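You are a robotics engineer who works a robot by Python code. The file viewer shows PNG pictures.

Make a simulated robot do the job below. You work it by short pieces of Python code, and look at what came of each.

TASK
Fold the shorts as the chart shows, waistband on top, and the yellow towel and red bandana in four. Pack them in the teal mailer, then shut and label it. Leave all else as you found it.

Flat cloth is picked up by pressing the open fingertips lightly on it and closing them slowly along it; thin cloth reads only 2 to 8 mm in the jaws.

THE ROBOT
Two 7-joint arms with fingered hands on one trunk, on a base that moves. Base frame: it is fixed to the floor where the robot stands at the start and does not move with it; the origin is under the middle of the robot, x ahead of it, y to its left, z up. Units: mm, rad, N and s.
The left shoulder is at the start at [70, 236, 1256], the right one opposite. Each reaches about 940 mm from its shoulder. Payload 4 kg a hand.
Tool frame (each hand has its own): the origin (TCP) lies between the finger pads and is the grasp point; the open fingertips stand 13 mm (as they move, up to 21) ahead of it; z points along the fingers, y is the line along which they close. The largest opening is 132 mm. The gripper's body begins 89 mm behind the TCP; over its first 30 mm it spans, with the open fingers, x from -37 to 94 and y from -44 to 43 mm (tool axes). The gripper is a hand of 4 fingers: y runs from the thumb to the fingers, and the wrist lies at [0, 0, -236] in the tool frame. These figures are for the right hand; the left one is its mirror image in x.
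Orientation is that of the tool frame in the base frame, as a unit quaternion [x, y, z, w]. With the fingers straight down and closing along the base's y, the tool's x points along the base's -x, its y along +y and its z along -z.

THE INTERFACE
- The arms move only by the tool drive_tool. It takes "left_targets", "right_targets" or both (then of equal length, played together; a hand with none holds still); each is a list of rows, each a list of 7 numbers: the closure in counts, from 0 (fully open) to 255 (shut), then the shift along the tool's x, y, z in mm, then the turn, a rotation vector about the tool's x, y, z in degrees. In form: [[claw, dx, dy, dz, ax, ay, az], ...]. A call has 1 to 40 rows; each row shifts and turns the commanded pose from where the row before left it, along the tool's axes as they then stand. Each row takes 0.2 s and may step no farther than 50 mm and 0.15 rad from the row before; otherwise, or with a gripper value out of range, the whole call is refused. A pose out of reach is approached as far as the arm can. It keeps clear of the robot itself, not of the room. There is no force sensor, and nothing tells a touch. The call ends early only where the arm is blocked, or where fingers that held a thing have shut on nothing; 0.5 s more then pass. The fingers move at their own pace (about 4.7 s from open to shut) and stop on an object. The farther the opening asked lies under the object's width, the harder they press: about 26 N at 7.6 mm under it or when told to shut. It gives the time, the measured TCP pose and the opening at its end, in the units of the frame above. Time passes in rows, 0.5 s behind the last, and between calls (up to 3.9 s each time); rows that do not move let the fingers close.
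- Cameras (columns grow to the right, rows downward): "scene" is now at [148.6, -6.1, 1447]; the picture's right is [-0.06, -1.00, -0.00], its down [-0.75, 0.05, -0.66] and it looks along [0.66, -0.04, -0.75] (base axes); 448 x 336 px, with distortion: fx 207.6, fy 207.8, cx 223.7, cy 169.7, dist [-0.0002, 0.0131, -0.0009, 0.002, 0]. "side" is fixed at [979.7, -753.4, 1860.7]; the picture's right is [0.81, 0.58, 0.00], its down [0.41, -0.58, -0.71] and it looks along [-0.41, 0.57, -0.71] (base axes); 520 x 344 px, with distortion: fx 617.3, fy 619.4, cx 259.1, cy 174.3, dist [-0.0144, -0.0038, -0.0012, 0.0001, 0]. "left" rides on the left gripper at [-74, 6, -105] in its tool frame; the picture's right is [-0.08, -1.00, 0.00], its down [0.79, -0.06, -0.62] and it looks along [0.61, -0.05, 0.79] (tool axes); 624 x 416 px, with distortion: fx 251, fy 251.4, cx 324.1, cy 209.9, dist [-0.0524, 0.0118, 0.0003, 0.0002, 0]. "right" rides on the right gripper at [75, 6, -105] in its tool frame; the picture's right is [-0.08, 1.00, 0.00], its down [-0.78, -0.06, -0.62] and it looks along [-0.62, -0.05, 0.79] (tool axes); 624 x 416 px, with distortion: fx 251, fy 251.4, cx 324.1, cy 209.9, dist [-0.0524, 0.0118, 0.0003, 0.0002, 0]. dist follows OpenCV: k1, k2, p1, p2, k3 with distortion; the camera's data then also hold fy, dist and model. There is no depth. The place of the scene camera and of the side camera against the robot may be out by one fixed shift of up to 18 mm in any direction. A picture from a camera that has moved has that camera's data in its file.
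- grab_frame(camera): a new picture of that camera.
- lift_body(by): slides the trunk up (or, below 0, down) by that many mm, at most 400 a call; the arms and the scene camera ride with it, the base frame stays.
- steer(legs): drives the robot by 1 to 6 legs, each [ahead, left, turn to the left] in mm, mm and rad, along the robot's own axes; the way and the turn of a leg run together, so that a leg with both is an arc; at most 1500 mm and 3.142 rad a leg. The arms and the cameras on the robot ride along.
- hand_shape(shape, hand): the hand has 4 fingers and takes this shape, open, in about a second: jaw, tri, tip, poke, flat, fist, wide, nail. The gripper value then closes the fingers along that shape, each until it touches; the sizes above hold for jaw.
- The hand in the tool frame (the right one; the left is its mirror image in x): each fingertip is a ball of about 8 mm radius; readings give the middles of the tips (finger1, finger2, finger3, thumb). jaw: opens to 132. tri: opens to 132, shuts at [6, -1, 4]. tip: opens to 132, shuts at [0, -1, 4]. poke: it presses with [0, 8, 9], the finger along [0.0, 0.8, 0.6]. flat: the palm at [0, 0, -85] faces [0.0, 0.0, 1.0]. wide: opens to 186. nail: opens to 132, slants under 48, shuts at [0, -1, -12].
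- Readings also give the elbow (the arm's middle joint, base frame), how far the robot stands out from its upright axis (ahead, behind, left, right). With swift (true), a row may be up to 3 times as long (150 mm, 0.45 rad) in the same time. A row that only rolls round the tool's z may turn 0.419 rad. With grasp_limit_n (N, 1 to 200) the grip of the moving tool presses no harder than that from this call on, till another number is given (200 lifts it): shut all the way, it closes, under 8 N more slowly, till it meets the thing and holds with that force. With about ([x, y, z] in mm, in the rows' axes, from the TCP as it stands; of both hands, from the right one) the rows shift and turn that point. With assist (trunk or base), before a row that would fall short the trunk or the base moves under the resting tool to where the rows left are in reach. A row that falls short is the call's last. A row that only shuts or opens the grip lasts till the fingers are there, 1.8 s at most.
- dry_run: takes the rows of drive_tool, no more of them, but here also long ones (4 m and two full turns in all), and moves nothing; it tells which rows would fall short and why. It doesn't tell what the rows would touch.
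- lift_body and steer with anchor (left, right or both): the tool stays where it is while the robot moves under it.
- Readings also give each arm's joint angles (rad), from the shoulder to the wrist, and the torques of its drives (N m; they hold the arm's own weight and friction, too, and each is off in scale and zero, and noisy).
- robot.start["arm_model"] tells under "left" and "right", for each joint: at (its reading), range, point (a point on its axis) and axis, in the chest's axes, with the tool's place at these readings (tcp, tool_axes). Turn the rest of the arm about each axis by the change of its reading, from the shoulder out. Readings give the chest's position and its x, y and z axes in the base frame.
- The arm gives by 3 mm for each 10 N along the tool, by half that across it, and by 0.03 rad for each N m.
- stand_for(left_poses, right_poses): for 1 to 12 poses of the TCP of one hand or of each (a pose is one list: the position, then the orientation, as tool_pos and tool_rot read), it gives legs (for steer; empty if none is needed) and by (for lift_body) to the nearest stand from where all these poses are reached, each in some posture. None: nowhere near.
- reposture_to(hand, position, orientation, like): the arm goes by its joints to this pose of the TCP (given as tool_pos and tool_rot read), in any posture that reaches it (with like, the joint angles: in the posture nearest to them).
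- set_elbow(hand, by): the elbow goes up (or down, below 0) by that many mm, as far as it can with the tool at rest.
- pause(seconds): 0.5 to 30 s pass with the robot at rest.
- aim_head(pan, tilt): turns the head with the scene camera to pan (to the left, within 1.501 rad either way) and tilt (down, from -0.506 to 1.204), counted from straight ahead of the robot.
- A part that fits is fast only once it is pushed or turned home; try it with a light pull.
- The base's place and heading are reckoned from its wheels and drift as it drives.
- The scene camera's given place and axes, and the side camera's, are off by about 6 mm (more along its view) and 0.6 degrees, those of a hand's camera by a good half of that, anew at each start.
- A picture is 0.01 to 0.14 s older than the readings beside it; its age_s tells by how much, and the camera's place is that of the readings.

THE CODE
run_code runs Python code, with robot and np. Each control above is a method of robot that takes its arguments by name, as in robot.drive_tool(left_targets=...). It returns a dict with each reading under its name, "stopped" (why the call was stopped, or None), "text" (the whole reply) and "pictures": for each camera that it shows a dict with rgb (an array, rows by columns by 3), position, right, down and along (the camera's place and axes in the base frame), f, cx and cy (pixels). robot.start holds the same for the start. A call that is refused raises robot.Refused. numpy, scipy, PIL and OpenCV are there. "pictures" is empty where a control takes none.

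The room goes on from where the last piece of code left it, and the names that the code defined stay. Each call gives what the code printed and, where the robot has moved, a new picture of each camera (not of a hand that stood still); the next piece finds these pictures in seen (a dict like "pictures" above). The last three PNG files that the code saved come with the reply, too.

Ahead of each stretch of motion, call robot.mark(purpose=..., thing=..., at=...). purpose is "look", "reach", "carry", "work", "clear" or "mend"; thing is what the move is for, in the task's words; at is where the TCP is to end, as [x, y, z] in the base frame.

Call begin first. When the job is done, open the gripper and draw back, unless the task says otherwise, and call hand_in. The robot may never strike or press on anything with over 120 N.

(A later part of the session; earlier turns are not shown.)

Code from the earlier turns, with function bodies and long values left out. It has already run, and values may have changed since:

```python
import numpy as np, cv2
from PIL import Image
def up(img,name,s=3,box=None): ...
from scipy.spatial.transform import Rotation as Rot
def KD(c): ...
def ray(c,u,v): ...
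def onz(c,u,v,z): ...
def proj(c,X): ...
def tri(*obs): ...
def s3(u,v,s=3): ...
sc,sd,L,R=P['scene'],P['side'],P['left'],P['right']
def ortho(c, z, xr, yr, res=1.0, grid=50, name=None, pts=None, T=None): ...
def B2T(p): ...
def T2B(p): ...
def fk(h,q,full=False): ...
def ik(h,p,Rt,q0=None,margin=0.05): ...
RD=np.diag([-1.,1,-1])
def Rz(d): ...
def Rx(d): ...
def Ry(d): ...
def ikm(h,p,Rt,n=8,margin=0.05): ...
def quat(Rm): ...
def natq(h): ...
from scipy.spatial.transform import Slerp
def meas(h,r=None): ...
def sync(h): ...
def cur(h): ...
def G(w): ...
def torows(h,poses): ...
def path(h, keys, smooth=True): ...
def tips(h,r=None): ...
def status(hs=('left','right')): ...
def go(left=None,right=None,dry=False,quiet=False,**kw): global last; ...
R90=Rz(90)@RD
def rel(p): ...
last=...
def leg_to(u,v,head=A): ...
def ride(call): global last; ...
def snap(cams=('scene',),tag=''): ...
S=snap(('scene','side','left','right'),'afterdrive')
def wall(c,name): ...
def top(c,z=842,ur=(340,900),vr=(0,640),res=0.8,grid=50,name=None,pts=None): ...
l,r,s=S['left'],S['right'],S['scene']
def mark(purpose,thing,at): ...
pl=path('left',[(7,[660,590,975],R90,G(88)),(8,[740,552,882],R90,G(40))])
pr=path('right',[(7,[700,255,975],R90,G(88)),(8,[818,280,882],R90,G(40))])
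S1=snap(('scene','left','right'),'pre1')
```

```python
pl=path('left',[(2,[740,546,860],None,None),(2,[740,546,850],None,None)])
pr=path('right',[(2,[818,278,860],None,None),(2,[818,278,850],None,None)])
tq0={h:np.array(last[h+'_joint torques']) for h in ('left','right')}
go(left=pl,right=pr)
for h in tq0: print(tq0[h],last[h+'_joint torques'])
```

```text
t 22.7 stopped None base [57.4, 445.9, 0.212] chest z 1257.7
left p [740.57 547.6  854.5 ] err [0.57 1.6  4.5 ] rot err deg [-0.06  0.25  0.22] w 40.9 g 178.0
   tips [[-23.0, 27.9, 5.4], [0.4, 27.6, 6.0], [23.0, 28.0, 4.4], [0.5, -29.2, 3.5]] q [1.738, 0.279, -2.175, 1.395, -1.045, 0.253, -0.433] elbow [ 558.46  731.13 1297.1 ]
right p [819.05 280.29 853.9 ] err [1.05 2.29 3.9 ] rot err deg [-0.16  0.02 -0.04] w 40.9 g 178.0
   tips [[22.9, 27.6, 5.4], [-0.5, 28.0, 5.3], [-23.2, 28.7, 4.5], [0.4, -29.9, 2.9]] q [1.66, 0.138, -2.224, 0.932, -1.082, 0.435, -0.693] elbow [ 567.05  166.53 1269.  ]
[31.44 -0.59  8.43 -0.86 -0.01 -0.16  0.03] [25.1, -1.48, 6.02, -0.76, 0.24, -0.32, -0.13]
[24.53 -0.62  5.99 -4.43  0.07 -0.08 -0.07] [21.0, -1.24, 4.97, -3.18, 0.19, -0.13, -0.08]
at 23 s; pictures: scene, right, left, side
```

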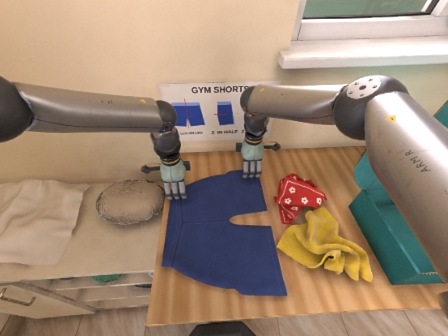

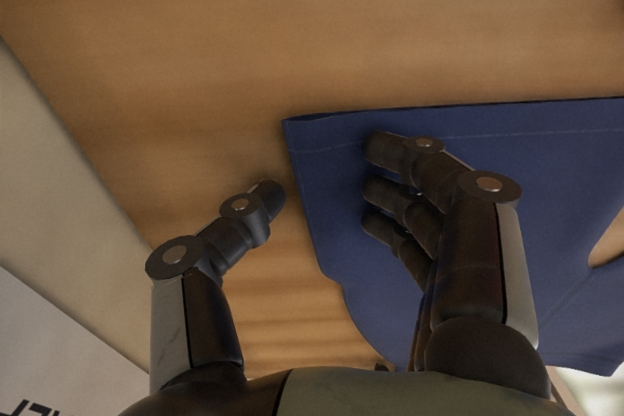

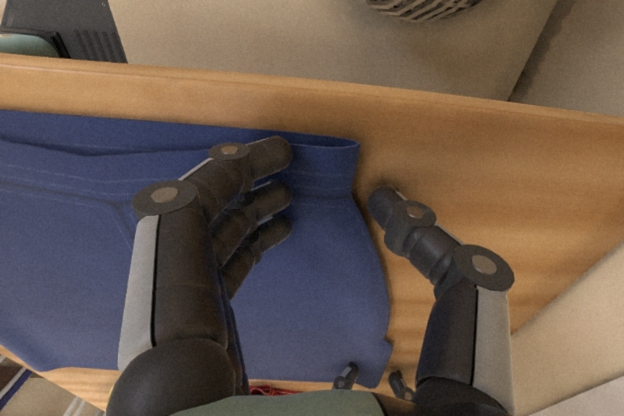

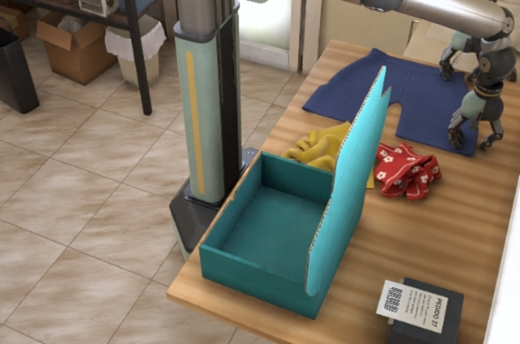

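```python
pl=path('left',[(8,[728,546,851.5],None,255),(2,None,None,255)],smooth=False)
pr=path('right',[(8,[806,278,851],None,255),(2,None,None,255)],smooth=False)
go(left=pl,right=pr)
def crop(names=('left','right'),box=(200,80,450,280),s=3,name='a.png'):
    D=snap(names);x0,y0,x1,y1=box
    Image.fromarray(np.hstack([cv2.resize(D[n]['rgb'][y0:y1,x0:x1],None,fx=s,fy=s,interpolation=cv2.INTER_CUBIC) for n in names])).save(name);return D
_=crop()
```

```text
t 25.2 stopped None base [57.5, 445.9, 0.212] chest z 1257.4
left p [728.42 546.66 855.8 ] err [0.42 0.66 4.3 ] rot err deg [-0.07  0.09  0.22] w 0.0 g 255.0
   tips [[-22.2, 7.7, 6.4], [0.6, 11.5, 4.6], [22.8, 4.2, 6.2], [0.7, -9.2, 5.0]] q [1.745, 0.302, -2.164, 1.456, -1.047, 0.225, -0.405] elbow [ 556.78  738.73 1299.1 ]
right p [806.18 280.32 854.8 ] err [0.18 2.32 3.8 ] rot err deg [ 0.16 -0.02 -0.04] w 0.0 g 255.0
   tips [[23.1, 3.9, 6.2], [0.3, 9.9, 6.1], [-22.6, 5.4, 5.7], [-0.5, -10.1, 3.2]] q [1.674, 0.182, -2.196, 1.026, -1.082, 0.389, -0.663] elbow [ 564.94  151.55 1275.  ]
at 25 s; pictures: scene, right, left, side, a.png
```

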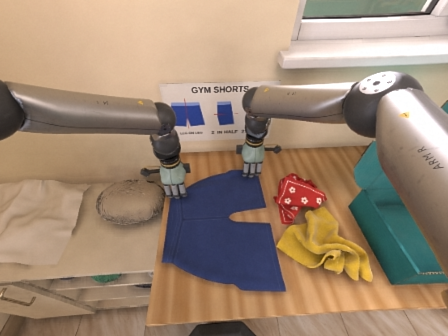

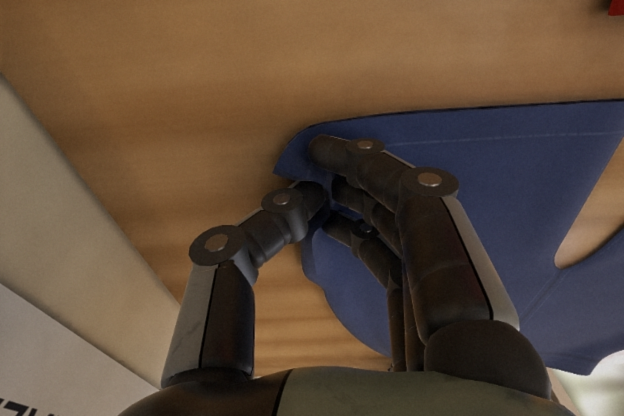

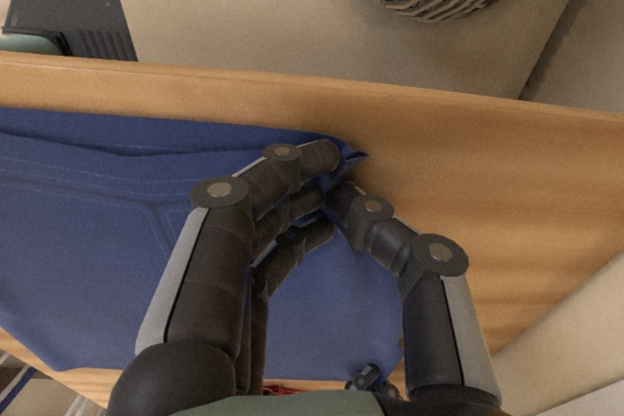

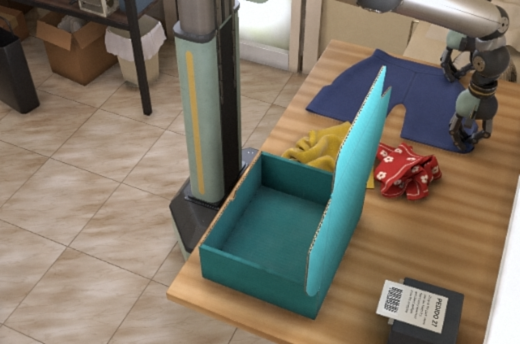

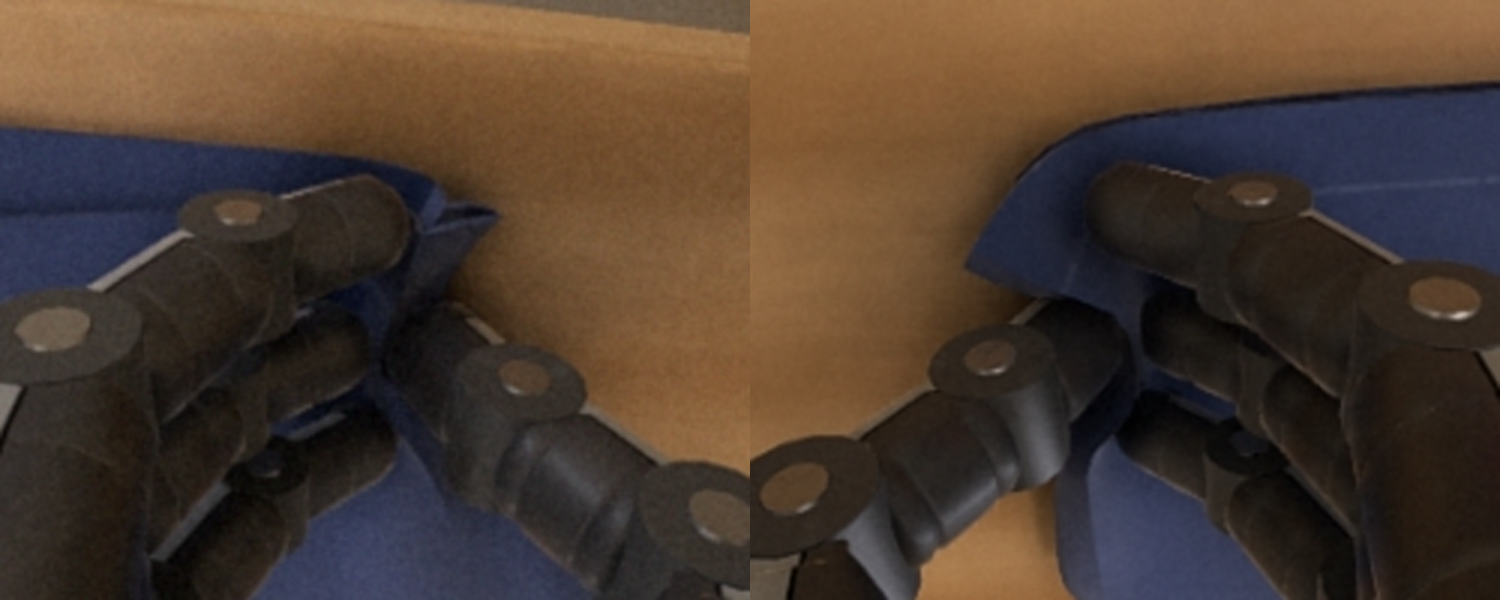

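```python
mark('work','shorts',[430,278,862.])
def arc(uc,ru,rz,v,ths,Rf=lambda t:R90,z0=854): return [(np.array([uc+ru*np.cos(np.radians(t)),v,z0+rz*np.sin(np.radians(t))]),Rf(t),255) for t in ths]
ths=[3,8,16,26,37,48,59,70,80,90]
go(left=arc(625,103,88,546,ths),right=arc(625,181,155,278,ths))
```

```text
t 28.0 stopped None base [57.4, 445.9, 0.212] chest z 1256.7
left p [625.2  546.98 942.8 ] err [0.2  0.98 0.8 ] rot err deg [-0.11 -0.23  0.13] w 0.0 g 255.0
   tips [[-23.3, -5.8, -0.2], [-0.3, 14.5, 5.7], [23.1, -7.6, 0.1], [0.2, -2.2, 1.4]] q [1.943, 0.478, -2.051, 1.969, -1.164, 0.182, -0.117] elbow [ 523.71  795.6  1360.1 ]
right p [ 625.61  279.54 1009.3 ] err [0.61 1.54 0.3 ] rot err deg [-0.02 -0.16 -0.04] w 0.0 g 255.0
   tips [[23.5, -8.0, -0.5], [0.0, 13.4, 6.5], [-22.6, -1.9, 3.5], [-0.3, -2.9, 1.8]] q [2.077, 0.557, -2.007, 2.007, -1.25, 0.314, -0.162] elbow [ 496.65   30.05 1396.1 ]
at 28 s; pictures: scene, right, left, side
```

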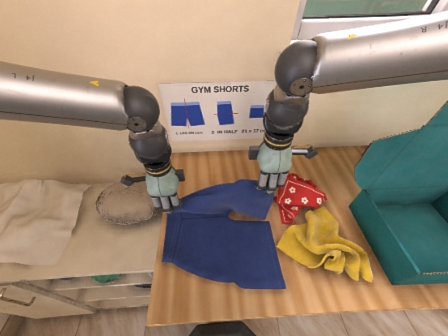

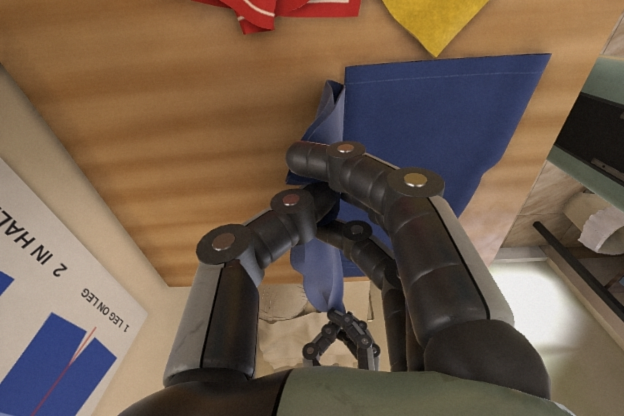

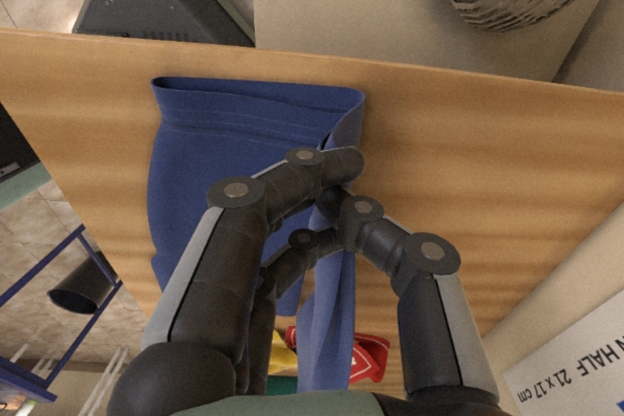

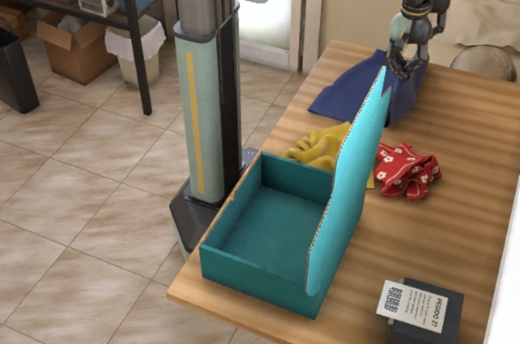

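```python
S2=snap(('scene','left','right'),'mid1')
Image.fromarray(np.hstack([top(S2[c],z=842,ur=(340,760),vr=(200,620),res=0.7,grid=20) for c in ('left','scene','right')])).save('a.png')
```

```text
at 29 s; pictures: a.png
```

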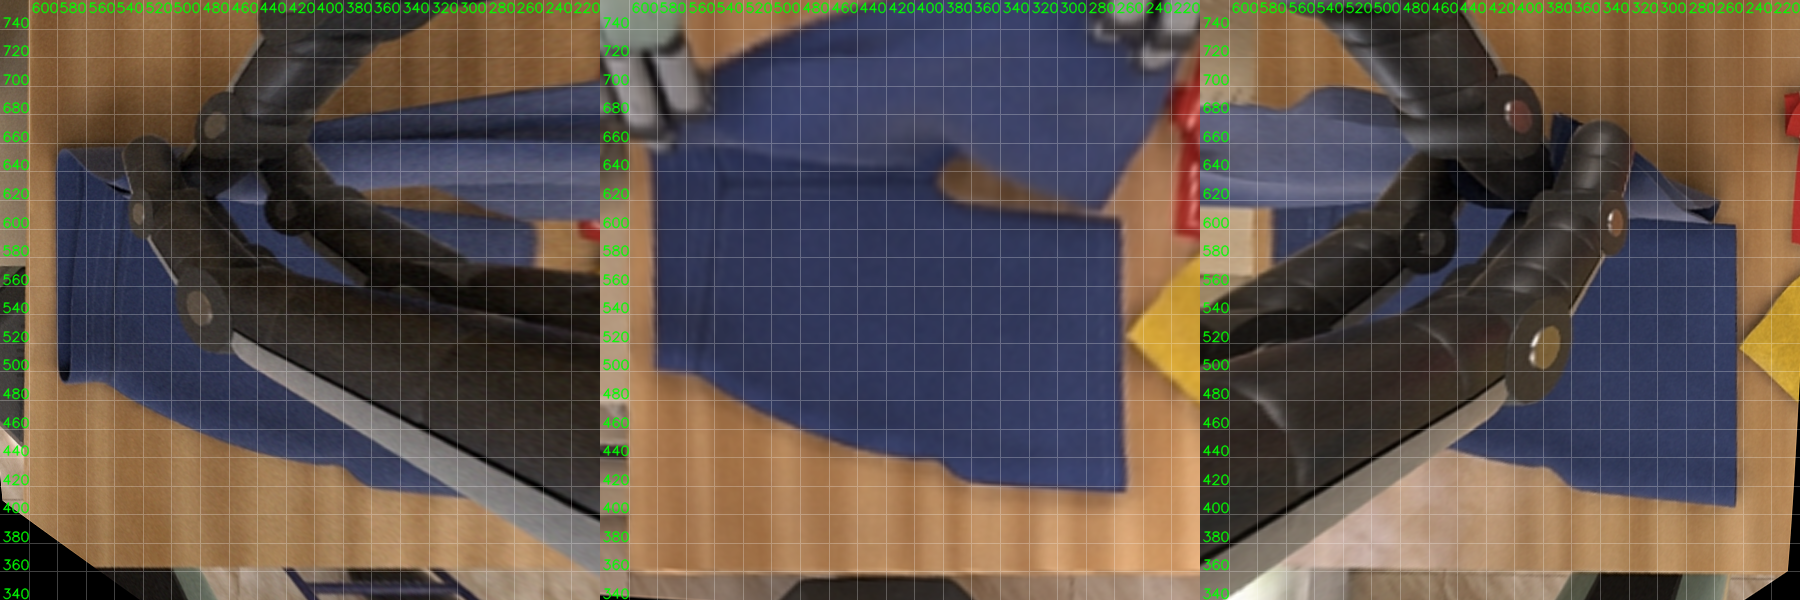

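```python
def arc2(u0,z0,u1,z1,v0,v1,n):
    out=[]
    for i in range(1,n+1):
        s=i/n; s=1-(1-s)**1.4; t=s*np.pi/2
        out.append((np.array([u0+(u1-u0)*np.sin(t),v0+(v1-v0)*s,z1+(z0-z1)*np.cos(t)*(1-0.25*np.sin(t)**2*np.cos(t)**0.5)]),R90,255))
    return out
pl=arc2(625,942,517,866,546,547,11);pr=arc2(625,1009,428,864,278,277,11)
r=go(left=pl,right=pr,dry=True)
if 'every row is in reach' in r['text']:
    go(left=pl,right=pr)
    S2=snap(('scene','left','right'),'end1')
    Image.fromarray(np.hstack([top(S2[c],z=844,ur=(340,760),vr=(200,620),res=0.7,grid=20) for c in ('left','scene','right')])).save('a.png')
```

```text
left 11 rows, max step 21.2 0.0
right 11 rows, max step 38.6 0.0
right hand would fall short: row 6, 7 (row 6: joint 4 at its end (1 is at the shoulder); short by 18.0 mm and 0.0 rad; another posture of the arm reaches the last pose; with assist the robot looks for a place from which the rows are in reach)
left fingertips at the last pose, as now bent (base frame): [[395.0, 666.0, 866.0], [380.0, 639.0, 860.0], [406.0, 622.0, 866.0], [396.0, 643.0, 864.0]]
right fingertips at the last pose, as now bent (base frame): [[375.0, 340.0, 865.0], [349.0, 358.0, 857.0], [360.0, 383.0, 861.0], [366.0, 361.0, 862.0]]
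at 29 s; pictures: scene, side
```

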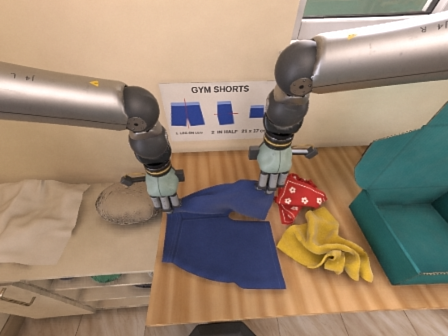

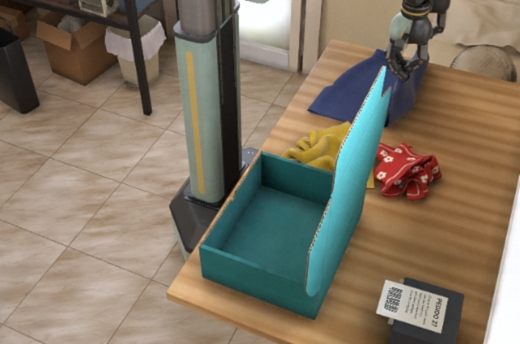

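```python
pl=path('left',[(4,[578,546,922],None,255),(4,[535,547,888],None,255),(3,[517,547,866],None,255)])
pr=path('right',[(4,[535,278,958],None,255),(4,[456,277,896],None,255),(3,[429,277,864],None,255)])
def ok(left=None,right=None):
    D={h:v for h,v in (('left',left),('right',right)) if v is not None};n=max(len(v) for v in D.values())
    r=robot.dry_run(**{h+'_targets':torows(h,v+[v[-1]]*(n-len(v))) for h,v in D.items()})
    g='every row is in reach' in r['text']
    if not g: print(r['text'])
    return g
if ok(pl,pr):
    go(left=pl,right=pr)
    S2=snap(('scene','left','right'),'end1')
    Image.fromarray(np.hstack([top(S2[c],z=844,ur=(340,760),vr=(200,620),res=0.7,grid=20) for c in ('left','scene','right')])).save('a.png')
```

```text
t 31.3 stopped None base [57.5, 445.9, 0.212] chest z 1262.6
left p [516.99 547.83 865.8 ] err [-0.01  0.83 -0.2 ] rot err deg [-0.32  0.03 -0.11] w 0.0 g 255.0
   tips [[-22.8, -7.4, 0.1], [0.1, 18.0, 8.0], [23.3, -5.1, 0.9], [-0.1, 5.7, -1.9]] q [1.777, 0.478, -2.124, 2.244, -1.093, -0.133, 0.11] elbow [ 536.29  797.16 1312.1 ]
right p [430.14 280.34 864.8 ] err [1.14 3.34 0.8 ] rot err deg [ 0.06 -0.25  0.13] w 0.0 g 255.0
   tips [[23.5, -8.0, -0.5], [-0.5, 14.9, 7.3], [-23.0, -4.8, 0.7], [-0.5, -1.8, 1.8]] q [1.637, 0.541, -2.04, 2.506, -1.257, -0.316, 0.328] elbow [ 531.2    34.07 1269.1 ]
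at 31 s; pictures: scene, right, left, side, a.png
```

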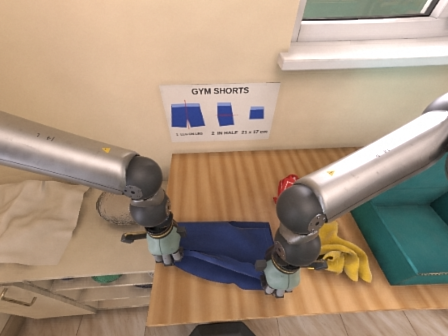

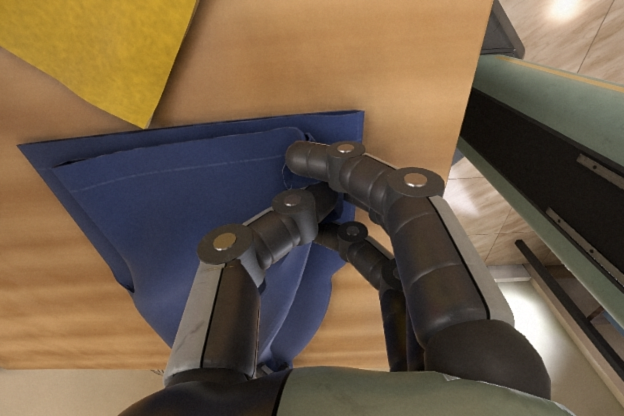

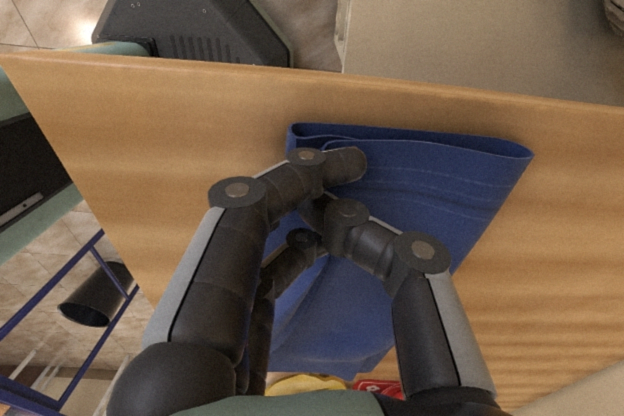

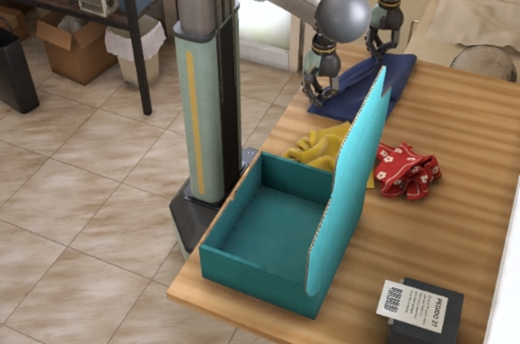

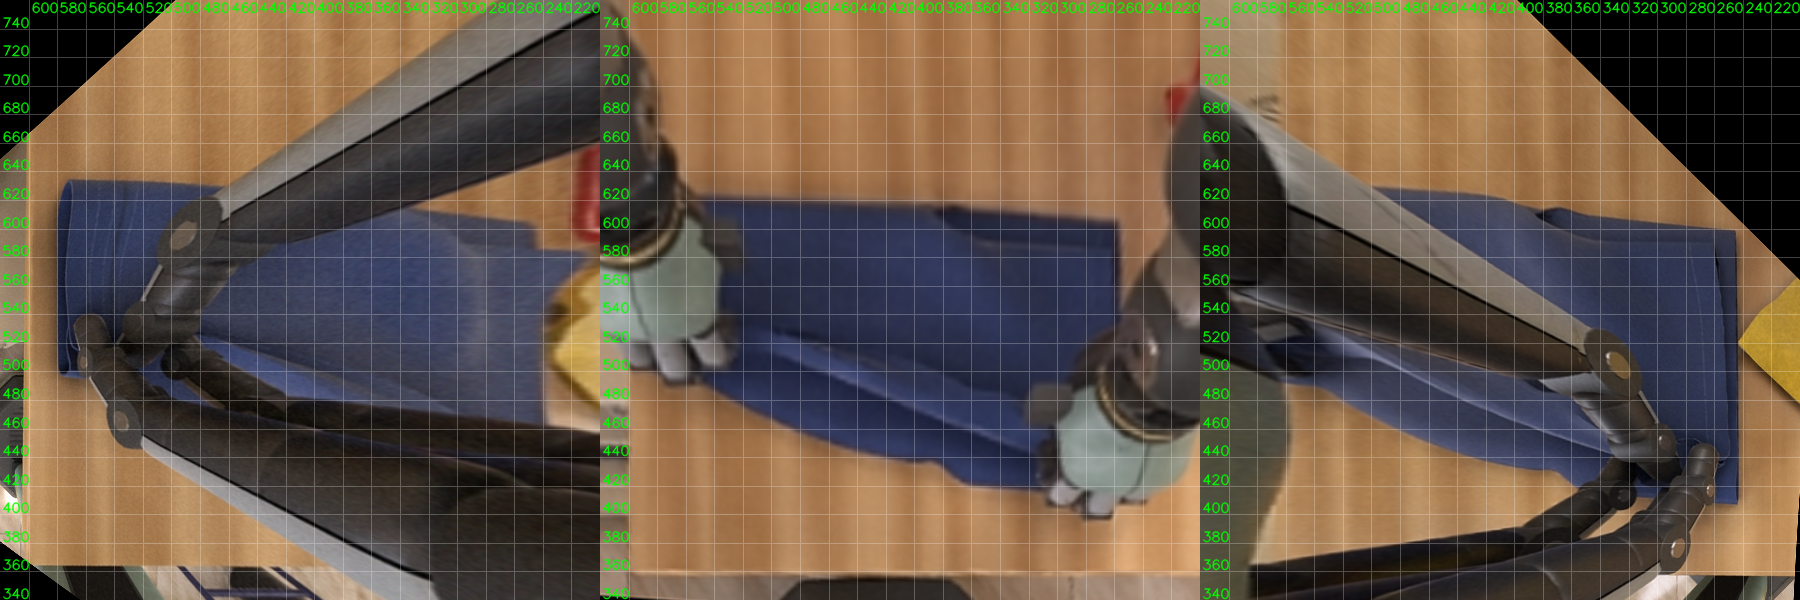

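```python
mark('clear','shorts',[415,277,866.])
pl=path('left',[(6,[502,547,866],None,G(32))])
pr=path('right',[(6,[415,277,866],Ry(5)@R90,G(32))])
if ok(pl,pr): go(left=pl,right=pr)
```

```text
t 33.2 stopped None base [57.4, 445.9, 0.212] chest z 1261.8
left p [502.85 548.64 865.6 ] err [ 0.85  1.64 -0.4 ] rot err deg [-0.09 -0.07  0.13] w 24.8 g 193.0
   tips [[-22.8, 21.3, 4.4], [0.0, 20.9, 5.7], [23.5, 21.4, 5.3], [-0.5, -21.8, 4.1]] q [1.773, 0.478, -2.122, 2.288, -1.101, -0.157, 0.155] elbow [ 537.35  796.83 1309.9 ]
right p [416.22 278.76 866.3 ] err [1.22 1.76 0.3 ] rot err deg [ 0.09 -0.2   0.14] w 26.1 g 193.0
   tips [[23.3, 22.0, 5.9], [-0.2, 23.1, 5.4], [-23.0, 21.9, 4.8], [1.0, -23.2, 3.7]] q [1.634, 0.572, -2.025, 2.492, -1.239, -0.218, 0.283] elbow [ 526.24   24.99 1268.  ]
at 33 s; pictures: scene, right, left, side
```

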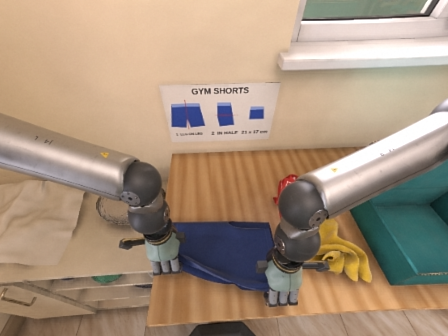

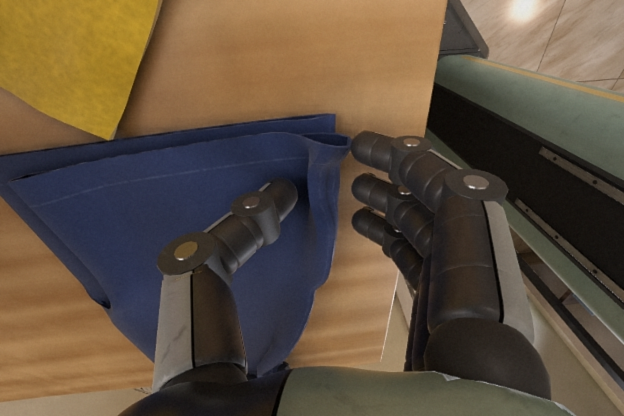

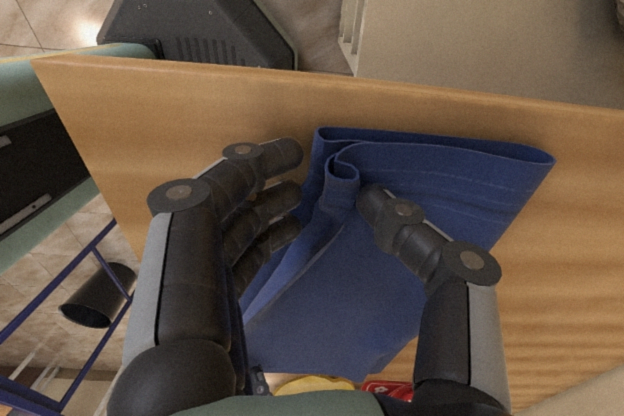

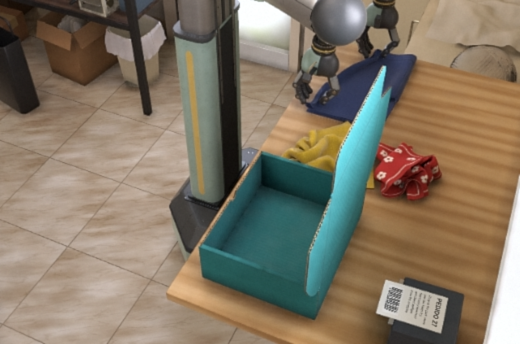

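```python
mark('clear','shorts',[400,277,905.])
pl=path('left',[(4,[462,549,865],None,G(40)),(3,[462,560,915],None,None)])
pr=path('right',[(4,[385,277,868],Ry(11)@R90,G(40)),(3,[400,262,905],Ry(14)@R90,None)])
if ok(pl,pr): go(left=pl,right=pr)
S2=snap(('scene','left','right'),'end1b')
Image.fromarray(np.hstack([top(S2[c],z=844,ur=(340,760),vr=(200,620),res=0.7,grid=20) for c in ('left','scene','right')])).save('a.png')
```

```text
t 35.4 stopped None base [57.4, 445.9, 0.212] chest z 1261.4
left p [463.17 561.63 914.8 ] err [ 1.17  1.63 -0.2 ] rot err deg [-0.09 -0.07  0.13] w 38.7 g 178.0
   tips [[-23.6, 27.7, 5.8], [0.4, 28.0, 6.4], [23.0, 27.4, 5.0], [-0.1, -29.3, 2.7]] q [1.894, 0.525, -2.065, 2.492, -1.152, -0.087, 0.314] elbow [ 522.78  810.2  1347.1 ]
right p [401.19 264.02 905.4 ] err [1.19 2.02 0.4 ] rot err deg [-0.11 -0.02 -0.01] w 37.8 g 178.0
   tips [[22.7, 29.0, 5.0], [-0.3, 27.6, 6.1], [-23.5, 28.5, 5.7], [-0.4, -29.6, 3.8]] q [1.717, 0.674, -1.957, 2.506, -1.253, 0.07, 0.215] elbow [ 506.85   -3.75 1292.  ]
at 35 s; pictures: scene, right, left, side, a.png
```

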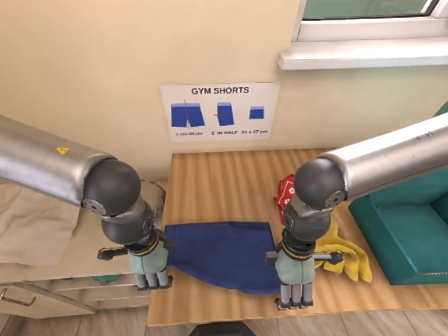

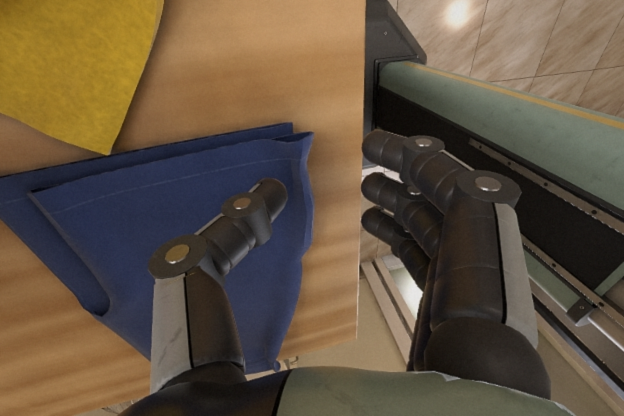

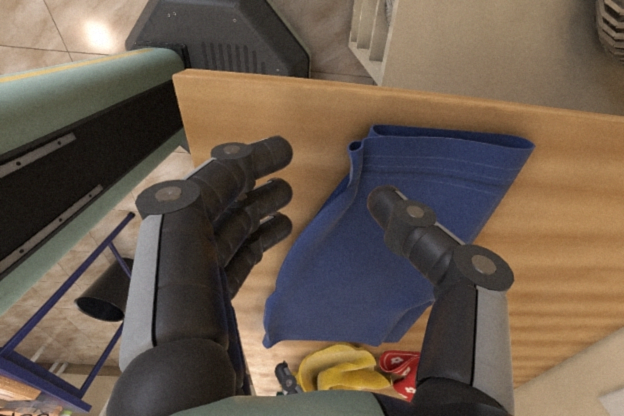

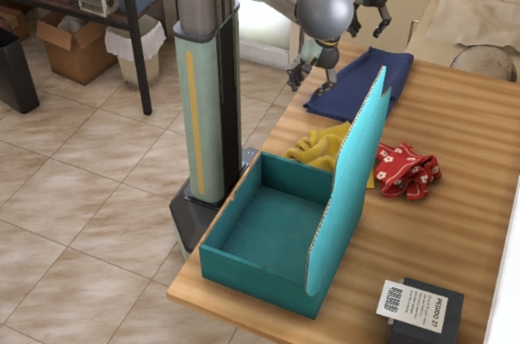

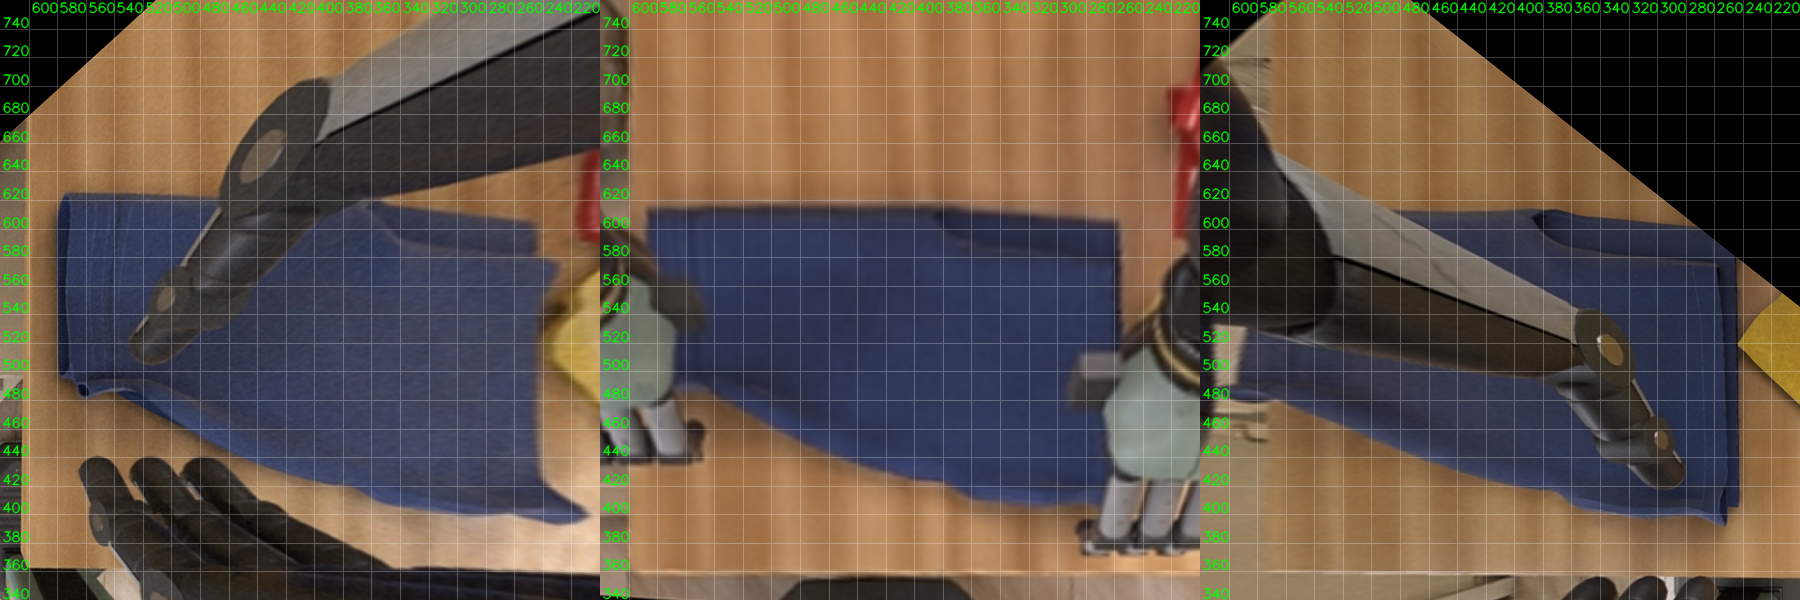

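```python
def drawtips(h,c,r=None,s=3,box=(200,80,450,280)):
    x0,y0,x1,y1=box;im=cv2.resize(c['rgb'][y0:y1,x0:x1],None,fx=s,fy=s,interpolation=cv2.INTER_CUBIC)
    im=np.clip(im.astype(float)*1.5,0,255).astype('u1')
    for t in tips(h,r):
        X=T2B(t);uv=proj(c,X)[0];rad=8*c['f']/((X-c['position'])@c['along'])
        cv2.circle(im,(int((uv[0]-x0+.5)*s),int((uv[1]-y0+.5)*s)),int(rad*s),(0,255,0),1,cv2.LINE_AA)
    return im
Image.fromarray(np.hstack([drawtips('left',S2['left']),drawtips('right',S2['right'])])).save('a.png')
top(S2['left'],z=838,ur=(440,680),vr=(480,640),res=0.25,grid=20,name='b.png')
# table height from the two close left pictures
def match(c1,c2,ur,vr,zs):
    out=[]
    for z in zs:
        a=top(c1,z,ur,vr,1,0).astype(float).sum(2);b=top(c2,z,ur,vr,1,0).astype(float).sum(2)
        a-=cv2.GaussianBlur(a,(0,0),8);b-=cv2.GaussianBlur(b,(0,0),8)
        out.append((z,round(float((a*b).sum()/np.sqrt((a*a).sum()*(b*b).sum())),2)))
    return out
print(match(S2['left'],S['left'],(350,440),(560,630),range(826,852,2)))
```

```text
[(826, 0.28), (828, 0.27), (830, 0.25), (832, 0.23), (834, 0.21), (836, 0.2), (838, 0.19), (840, 0.18), (842, 0.17), (844, 0.15), (846, 0.12), (848, 0.09), (850, 0.06)]
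at 35 s; pictures: a.png, b.png
```

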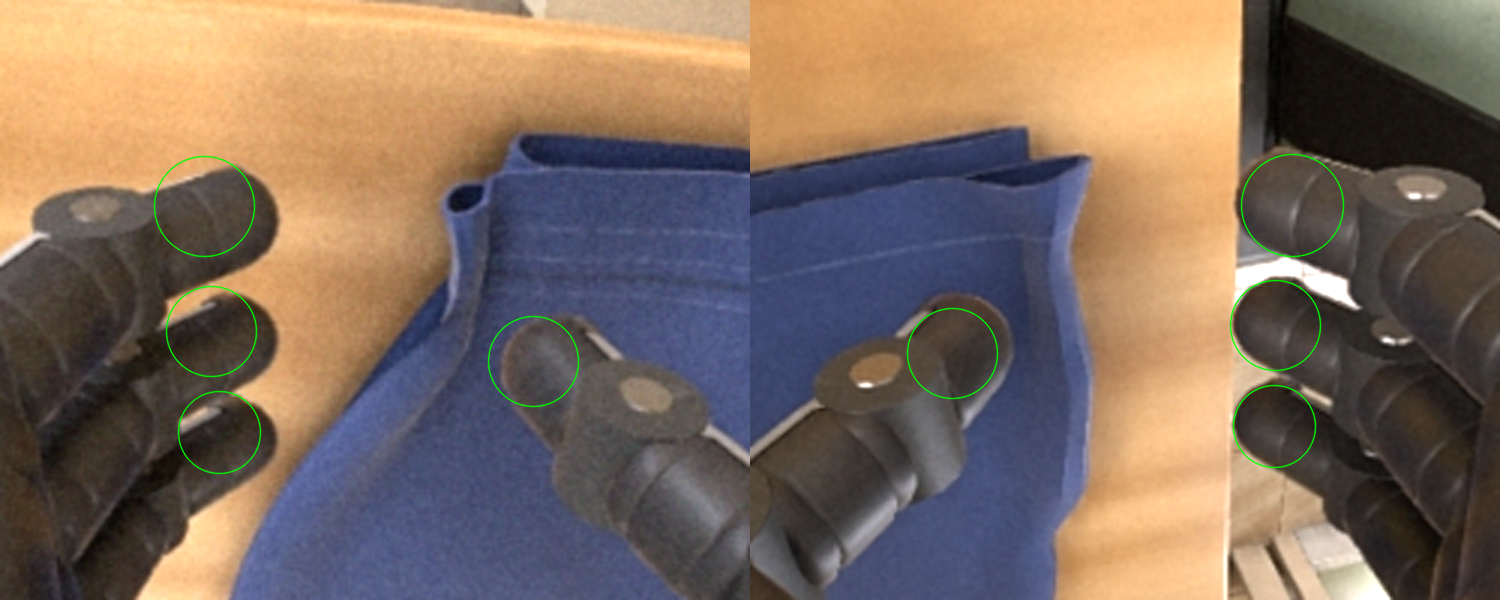

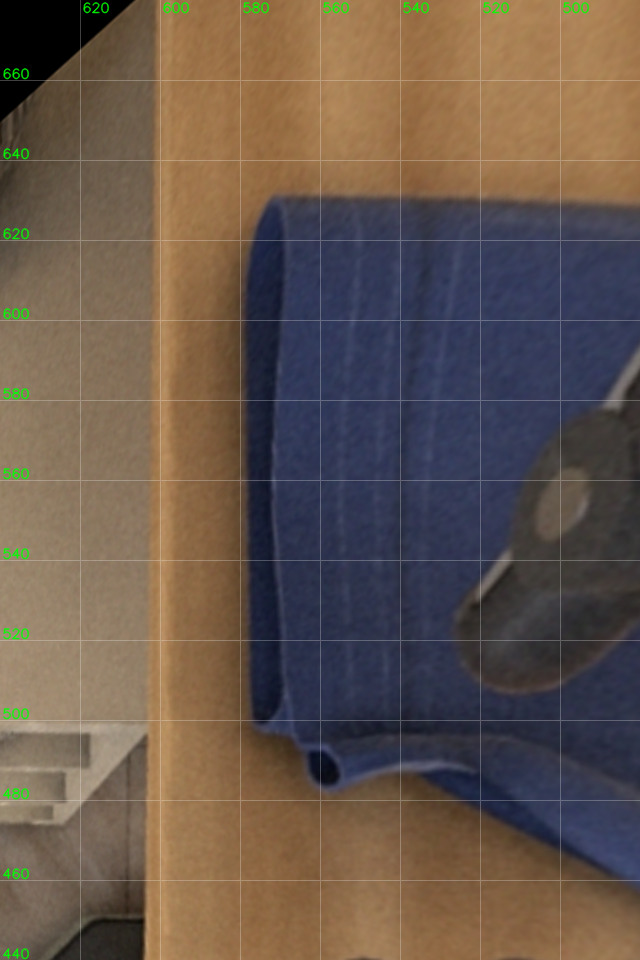

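```python
def Lt(phi): return Rx(-phi)@Rz(180)@RD   # thumb at +v, fingers point to -v for phi>0
print(Lt(45)[:,1],Lt(45)[:,2])
def tcp_f(F,Rm,w): return np.array(F,float)-(w/2+8.5)*Rm[:,1]-5*Rm[:,2]   # TCP for a wanted middle-finger centre
def tcp_t(Tm,Rm,w): return np.array(Tm,float)+(w/2+9.5)*Rm[:,1]-3.5*Rm[:,2]  # TCP for a wanted thumb centre
def tipsat(p,Rm,g):
    w=132*(1-g/255);return p+np.array([[23,w/2+8.5,5],[0,w/2+8.5,5],[-23,w/2+8.5,5],[0,-w/2-9.5,3.5]])@Rm.T
R45=Lt(45)
pl=path('left',[(7,[525,590,925],Slerp([0,1],Rot.from_matrix([R90,R45]))(0.6).as_matrix(),G(62)),(5,tcp_f([556,554,905],R45,78),R45,G(78)),(3,tcp_f([557,550,866],R45,78),None,None)])
pr=path('right',[(5,[470,200,970],Ry(8)@R90,None),(6,[540,100,1000],R90,None)])
for p in pl[5:]: print(tipsat(*p)[[1,3]].ravel())
mark('reach','shorts (waistband)',tcp_f([557,550,852],R45,78))
if ok(pl,pr): go(left=pl,right=pr);print(tips('left'))
```

```text
[-0.   -0.71  0.71] [ 0.   -0.71 -0.71]
[490.83 563.39 935.19 543.41 611.63 906.66]
[501.45 560.94 938.65 547.79 615.86 903.45]
[512.77 558.36 938.62 552.06 618.72 896.93]
[525.06 556.3  933.26 556.03 620.95 885.01]
[537.14 554.83 924.54 558.68 622.46 869.83]
[547.85 554.04 914.46 559.   623.15 853.51]
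[556.   554.   905.   556.   622.94 838.18]
[556.52 553.39 892.94 556.52 622.33 826.12]
[556.87 551.89 879.85 556.87 620.83 813.02]
[557.   550.   866.   557.   618.94 799.18]
t 38.8 stopped None base [57.5, 445.9, 0.212] chest z 1262.1
left p [557.37 589.05 836.  ] err [0.37 1.92 0.05] rot err deg [-0.19 -0.01  0.14] w 76.9 g 104.0
   tips [[-23.1, 46.3, 5.6], [0.0, 46.8, 4.7], [22.4, 47.0, 4.1], [0.3, -48.3, 3.6]] q [1.454, 1.161, -2.115, 1.991, -0.443, 0.293, 0.756] elbow [ 380.16  968.62 1227.1 ]
right p [ 540.66  101.35 1000.2 ] err [0.66 1.35 0.2 ] rot err deg [ 0.23 -0.11  0.13] w 37.8 g 178.0
   tips [[22.7, 29.0, 5.0], [-0.3, 27.6, 6.1], [-23.5, 28.5, 5.7], [-0.4, -29.6, 3.8]] q [2.253, 1.157, -2.187, 2.306, -1.408, 0.202, -0.49] elbow [ 357.7  -117.65 1351.  ]
[[534.36 552.39 864.9 ]
 [557.46 552.73 865.89]
 [579.86 553.07 866.45]
 [557.6  620.53 799.2 ]]
at 39 s; pictures: scene, right, left, side
```

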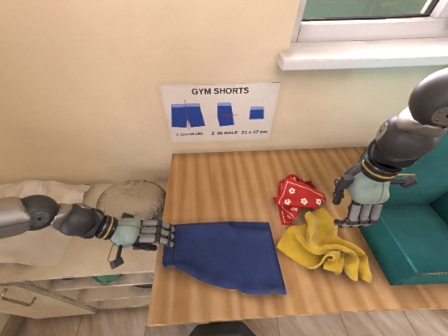

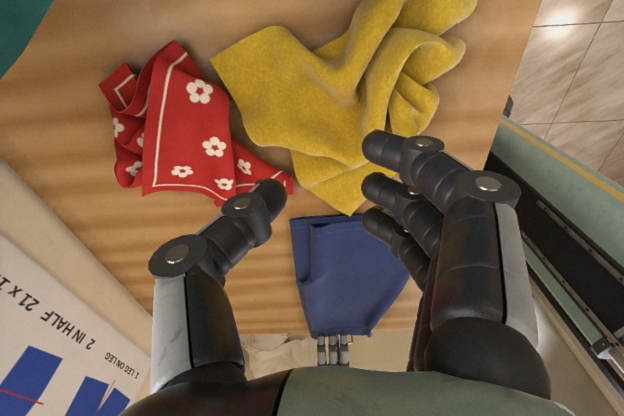

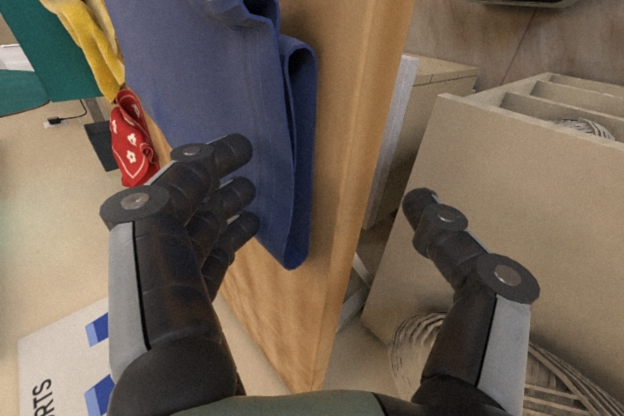

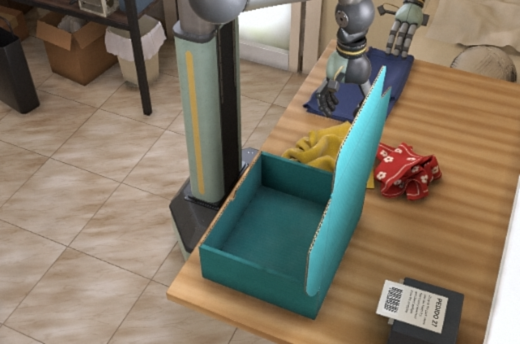

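```python
Fs=[(550,858,78),(549,851,78),(549,849.5,78),(554,849.5,73),(562,849.5,68),(571,849.5,63),(580,849.5,58),(588,849.5,53),(593,849.5,48),(595,849.5,43)]
pl=[(tcp_f([557,v,z],R45,w),R45,G(w)) for v,z,w in Fs]
go(left=pl);print(tips('left'))
_=crop(('left',),box=(150,0,500,330),s=3)
```

```text
t 41.2 stopped None base [57.5, 445.9, 0.212] chest z 1256.2
left p [557.43 620.6  832.4 ] err [0.43 0.85 0.58] rot err deg [-0.31 -0.14  0.07] w 47.2 g 172.0
   tips [[-22.9, 33.9, 5.5], [-0.1, 33.6, 4.9], [23.2, 34.6, 6.3], [0.7, -30.6, 3.9]] q [1.463, 1.225, -2.107, 1.963, -0.489, 0.36, 0.695] elbow [ 359.65  978.01 1225.  ]
[[534.51 592.82 852.57]
 [557.31 593.49 852.84]
 [580.61 591.82 852.62]
 [558.16 639.35 807.91]]
at 41 s; pictures: scene, left, side, a.png
```

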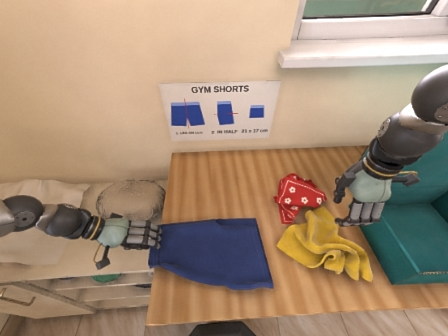

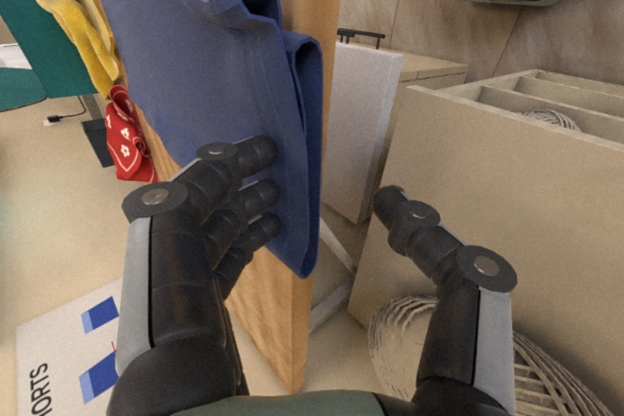

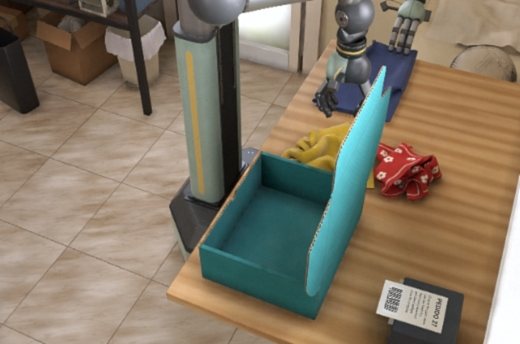

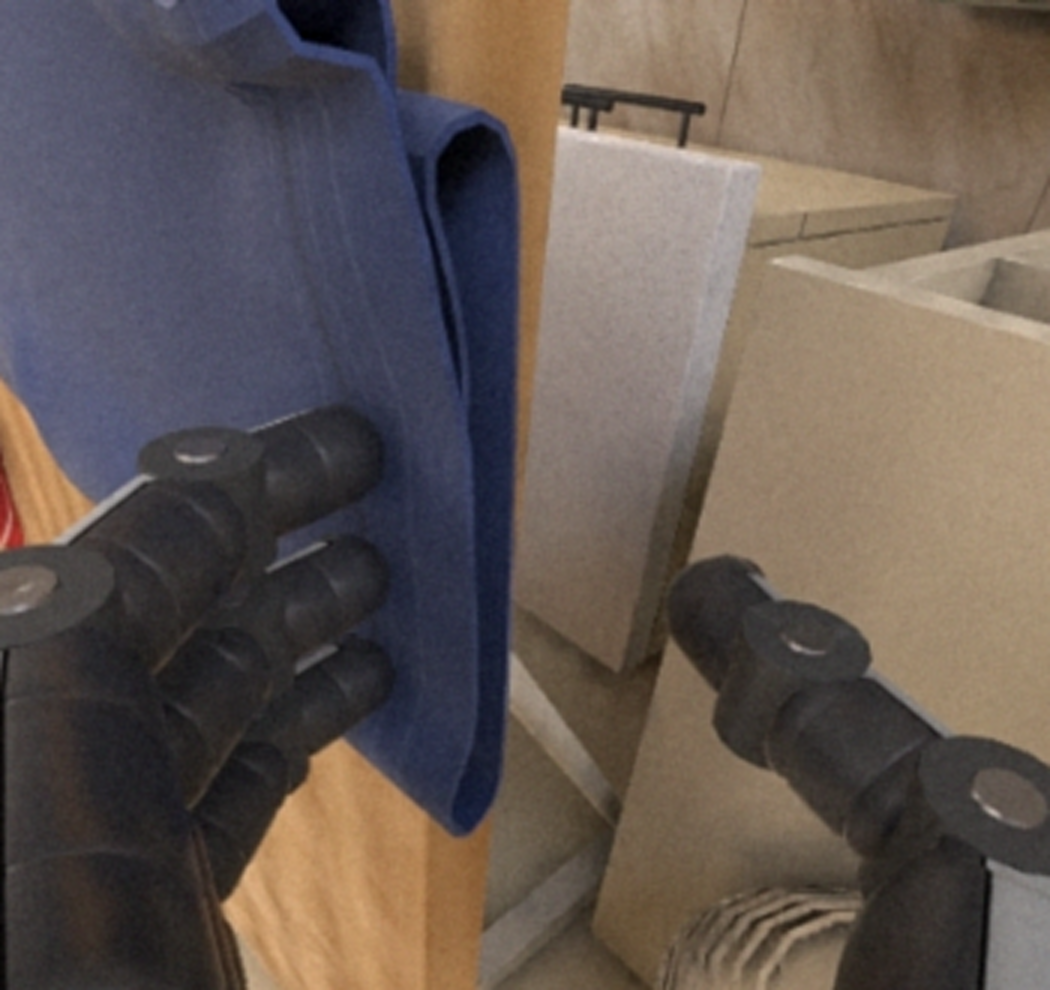

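```python
pl=[(tcp_f([557,v,z],R45,w),R45,G(w)) for v,z,w in [(597,850,38),(598,850,33),(599,850,28),(599,850,23),(599,850,18),(599,850.5,13),(599,851,8),(599,852,4)]]
pl+= [(pl[-1][0]+[0,0,1],R45,255)]*2
go(left=pl);print(tips('left'))
_=crop(('left',),box=(150,0,500,330),s=3)
```

```text
t 44.0 stopped None base [57.5, 445.9, 0.212] chest z 1256.2
left p [557.86 611.42 850.5 ] err [0.86 1.46 1.39] rot err deg [-0.41 -0.13  0.07] w 4.9 g 255.0
   tips [[-23.2, 4.6, 2.1], [0.1, 14.9, 5.1], [22.2, 6.0, 3.4], [0.2, -4.3, 1.0]] q [1.489, 1.236, -2.082, 2.007, -0.52, 0.344, 0.73] elbow [ 357.8   979.42 1230.  ]
[[534.66 606.67 852.25]
 [557.96 597.33 857.53]
 [580.06 604.81 852.44]
 [558.06 613.73 846.74]]
at 44 s; pictures: scene, left, side, a.png
```

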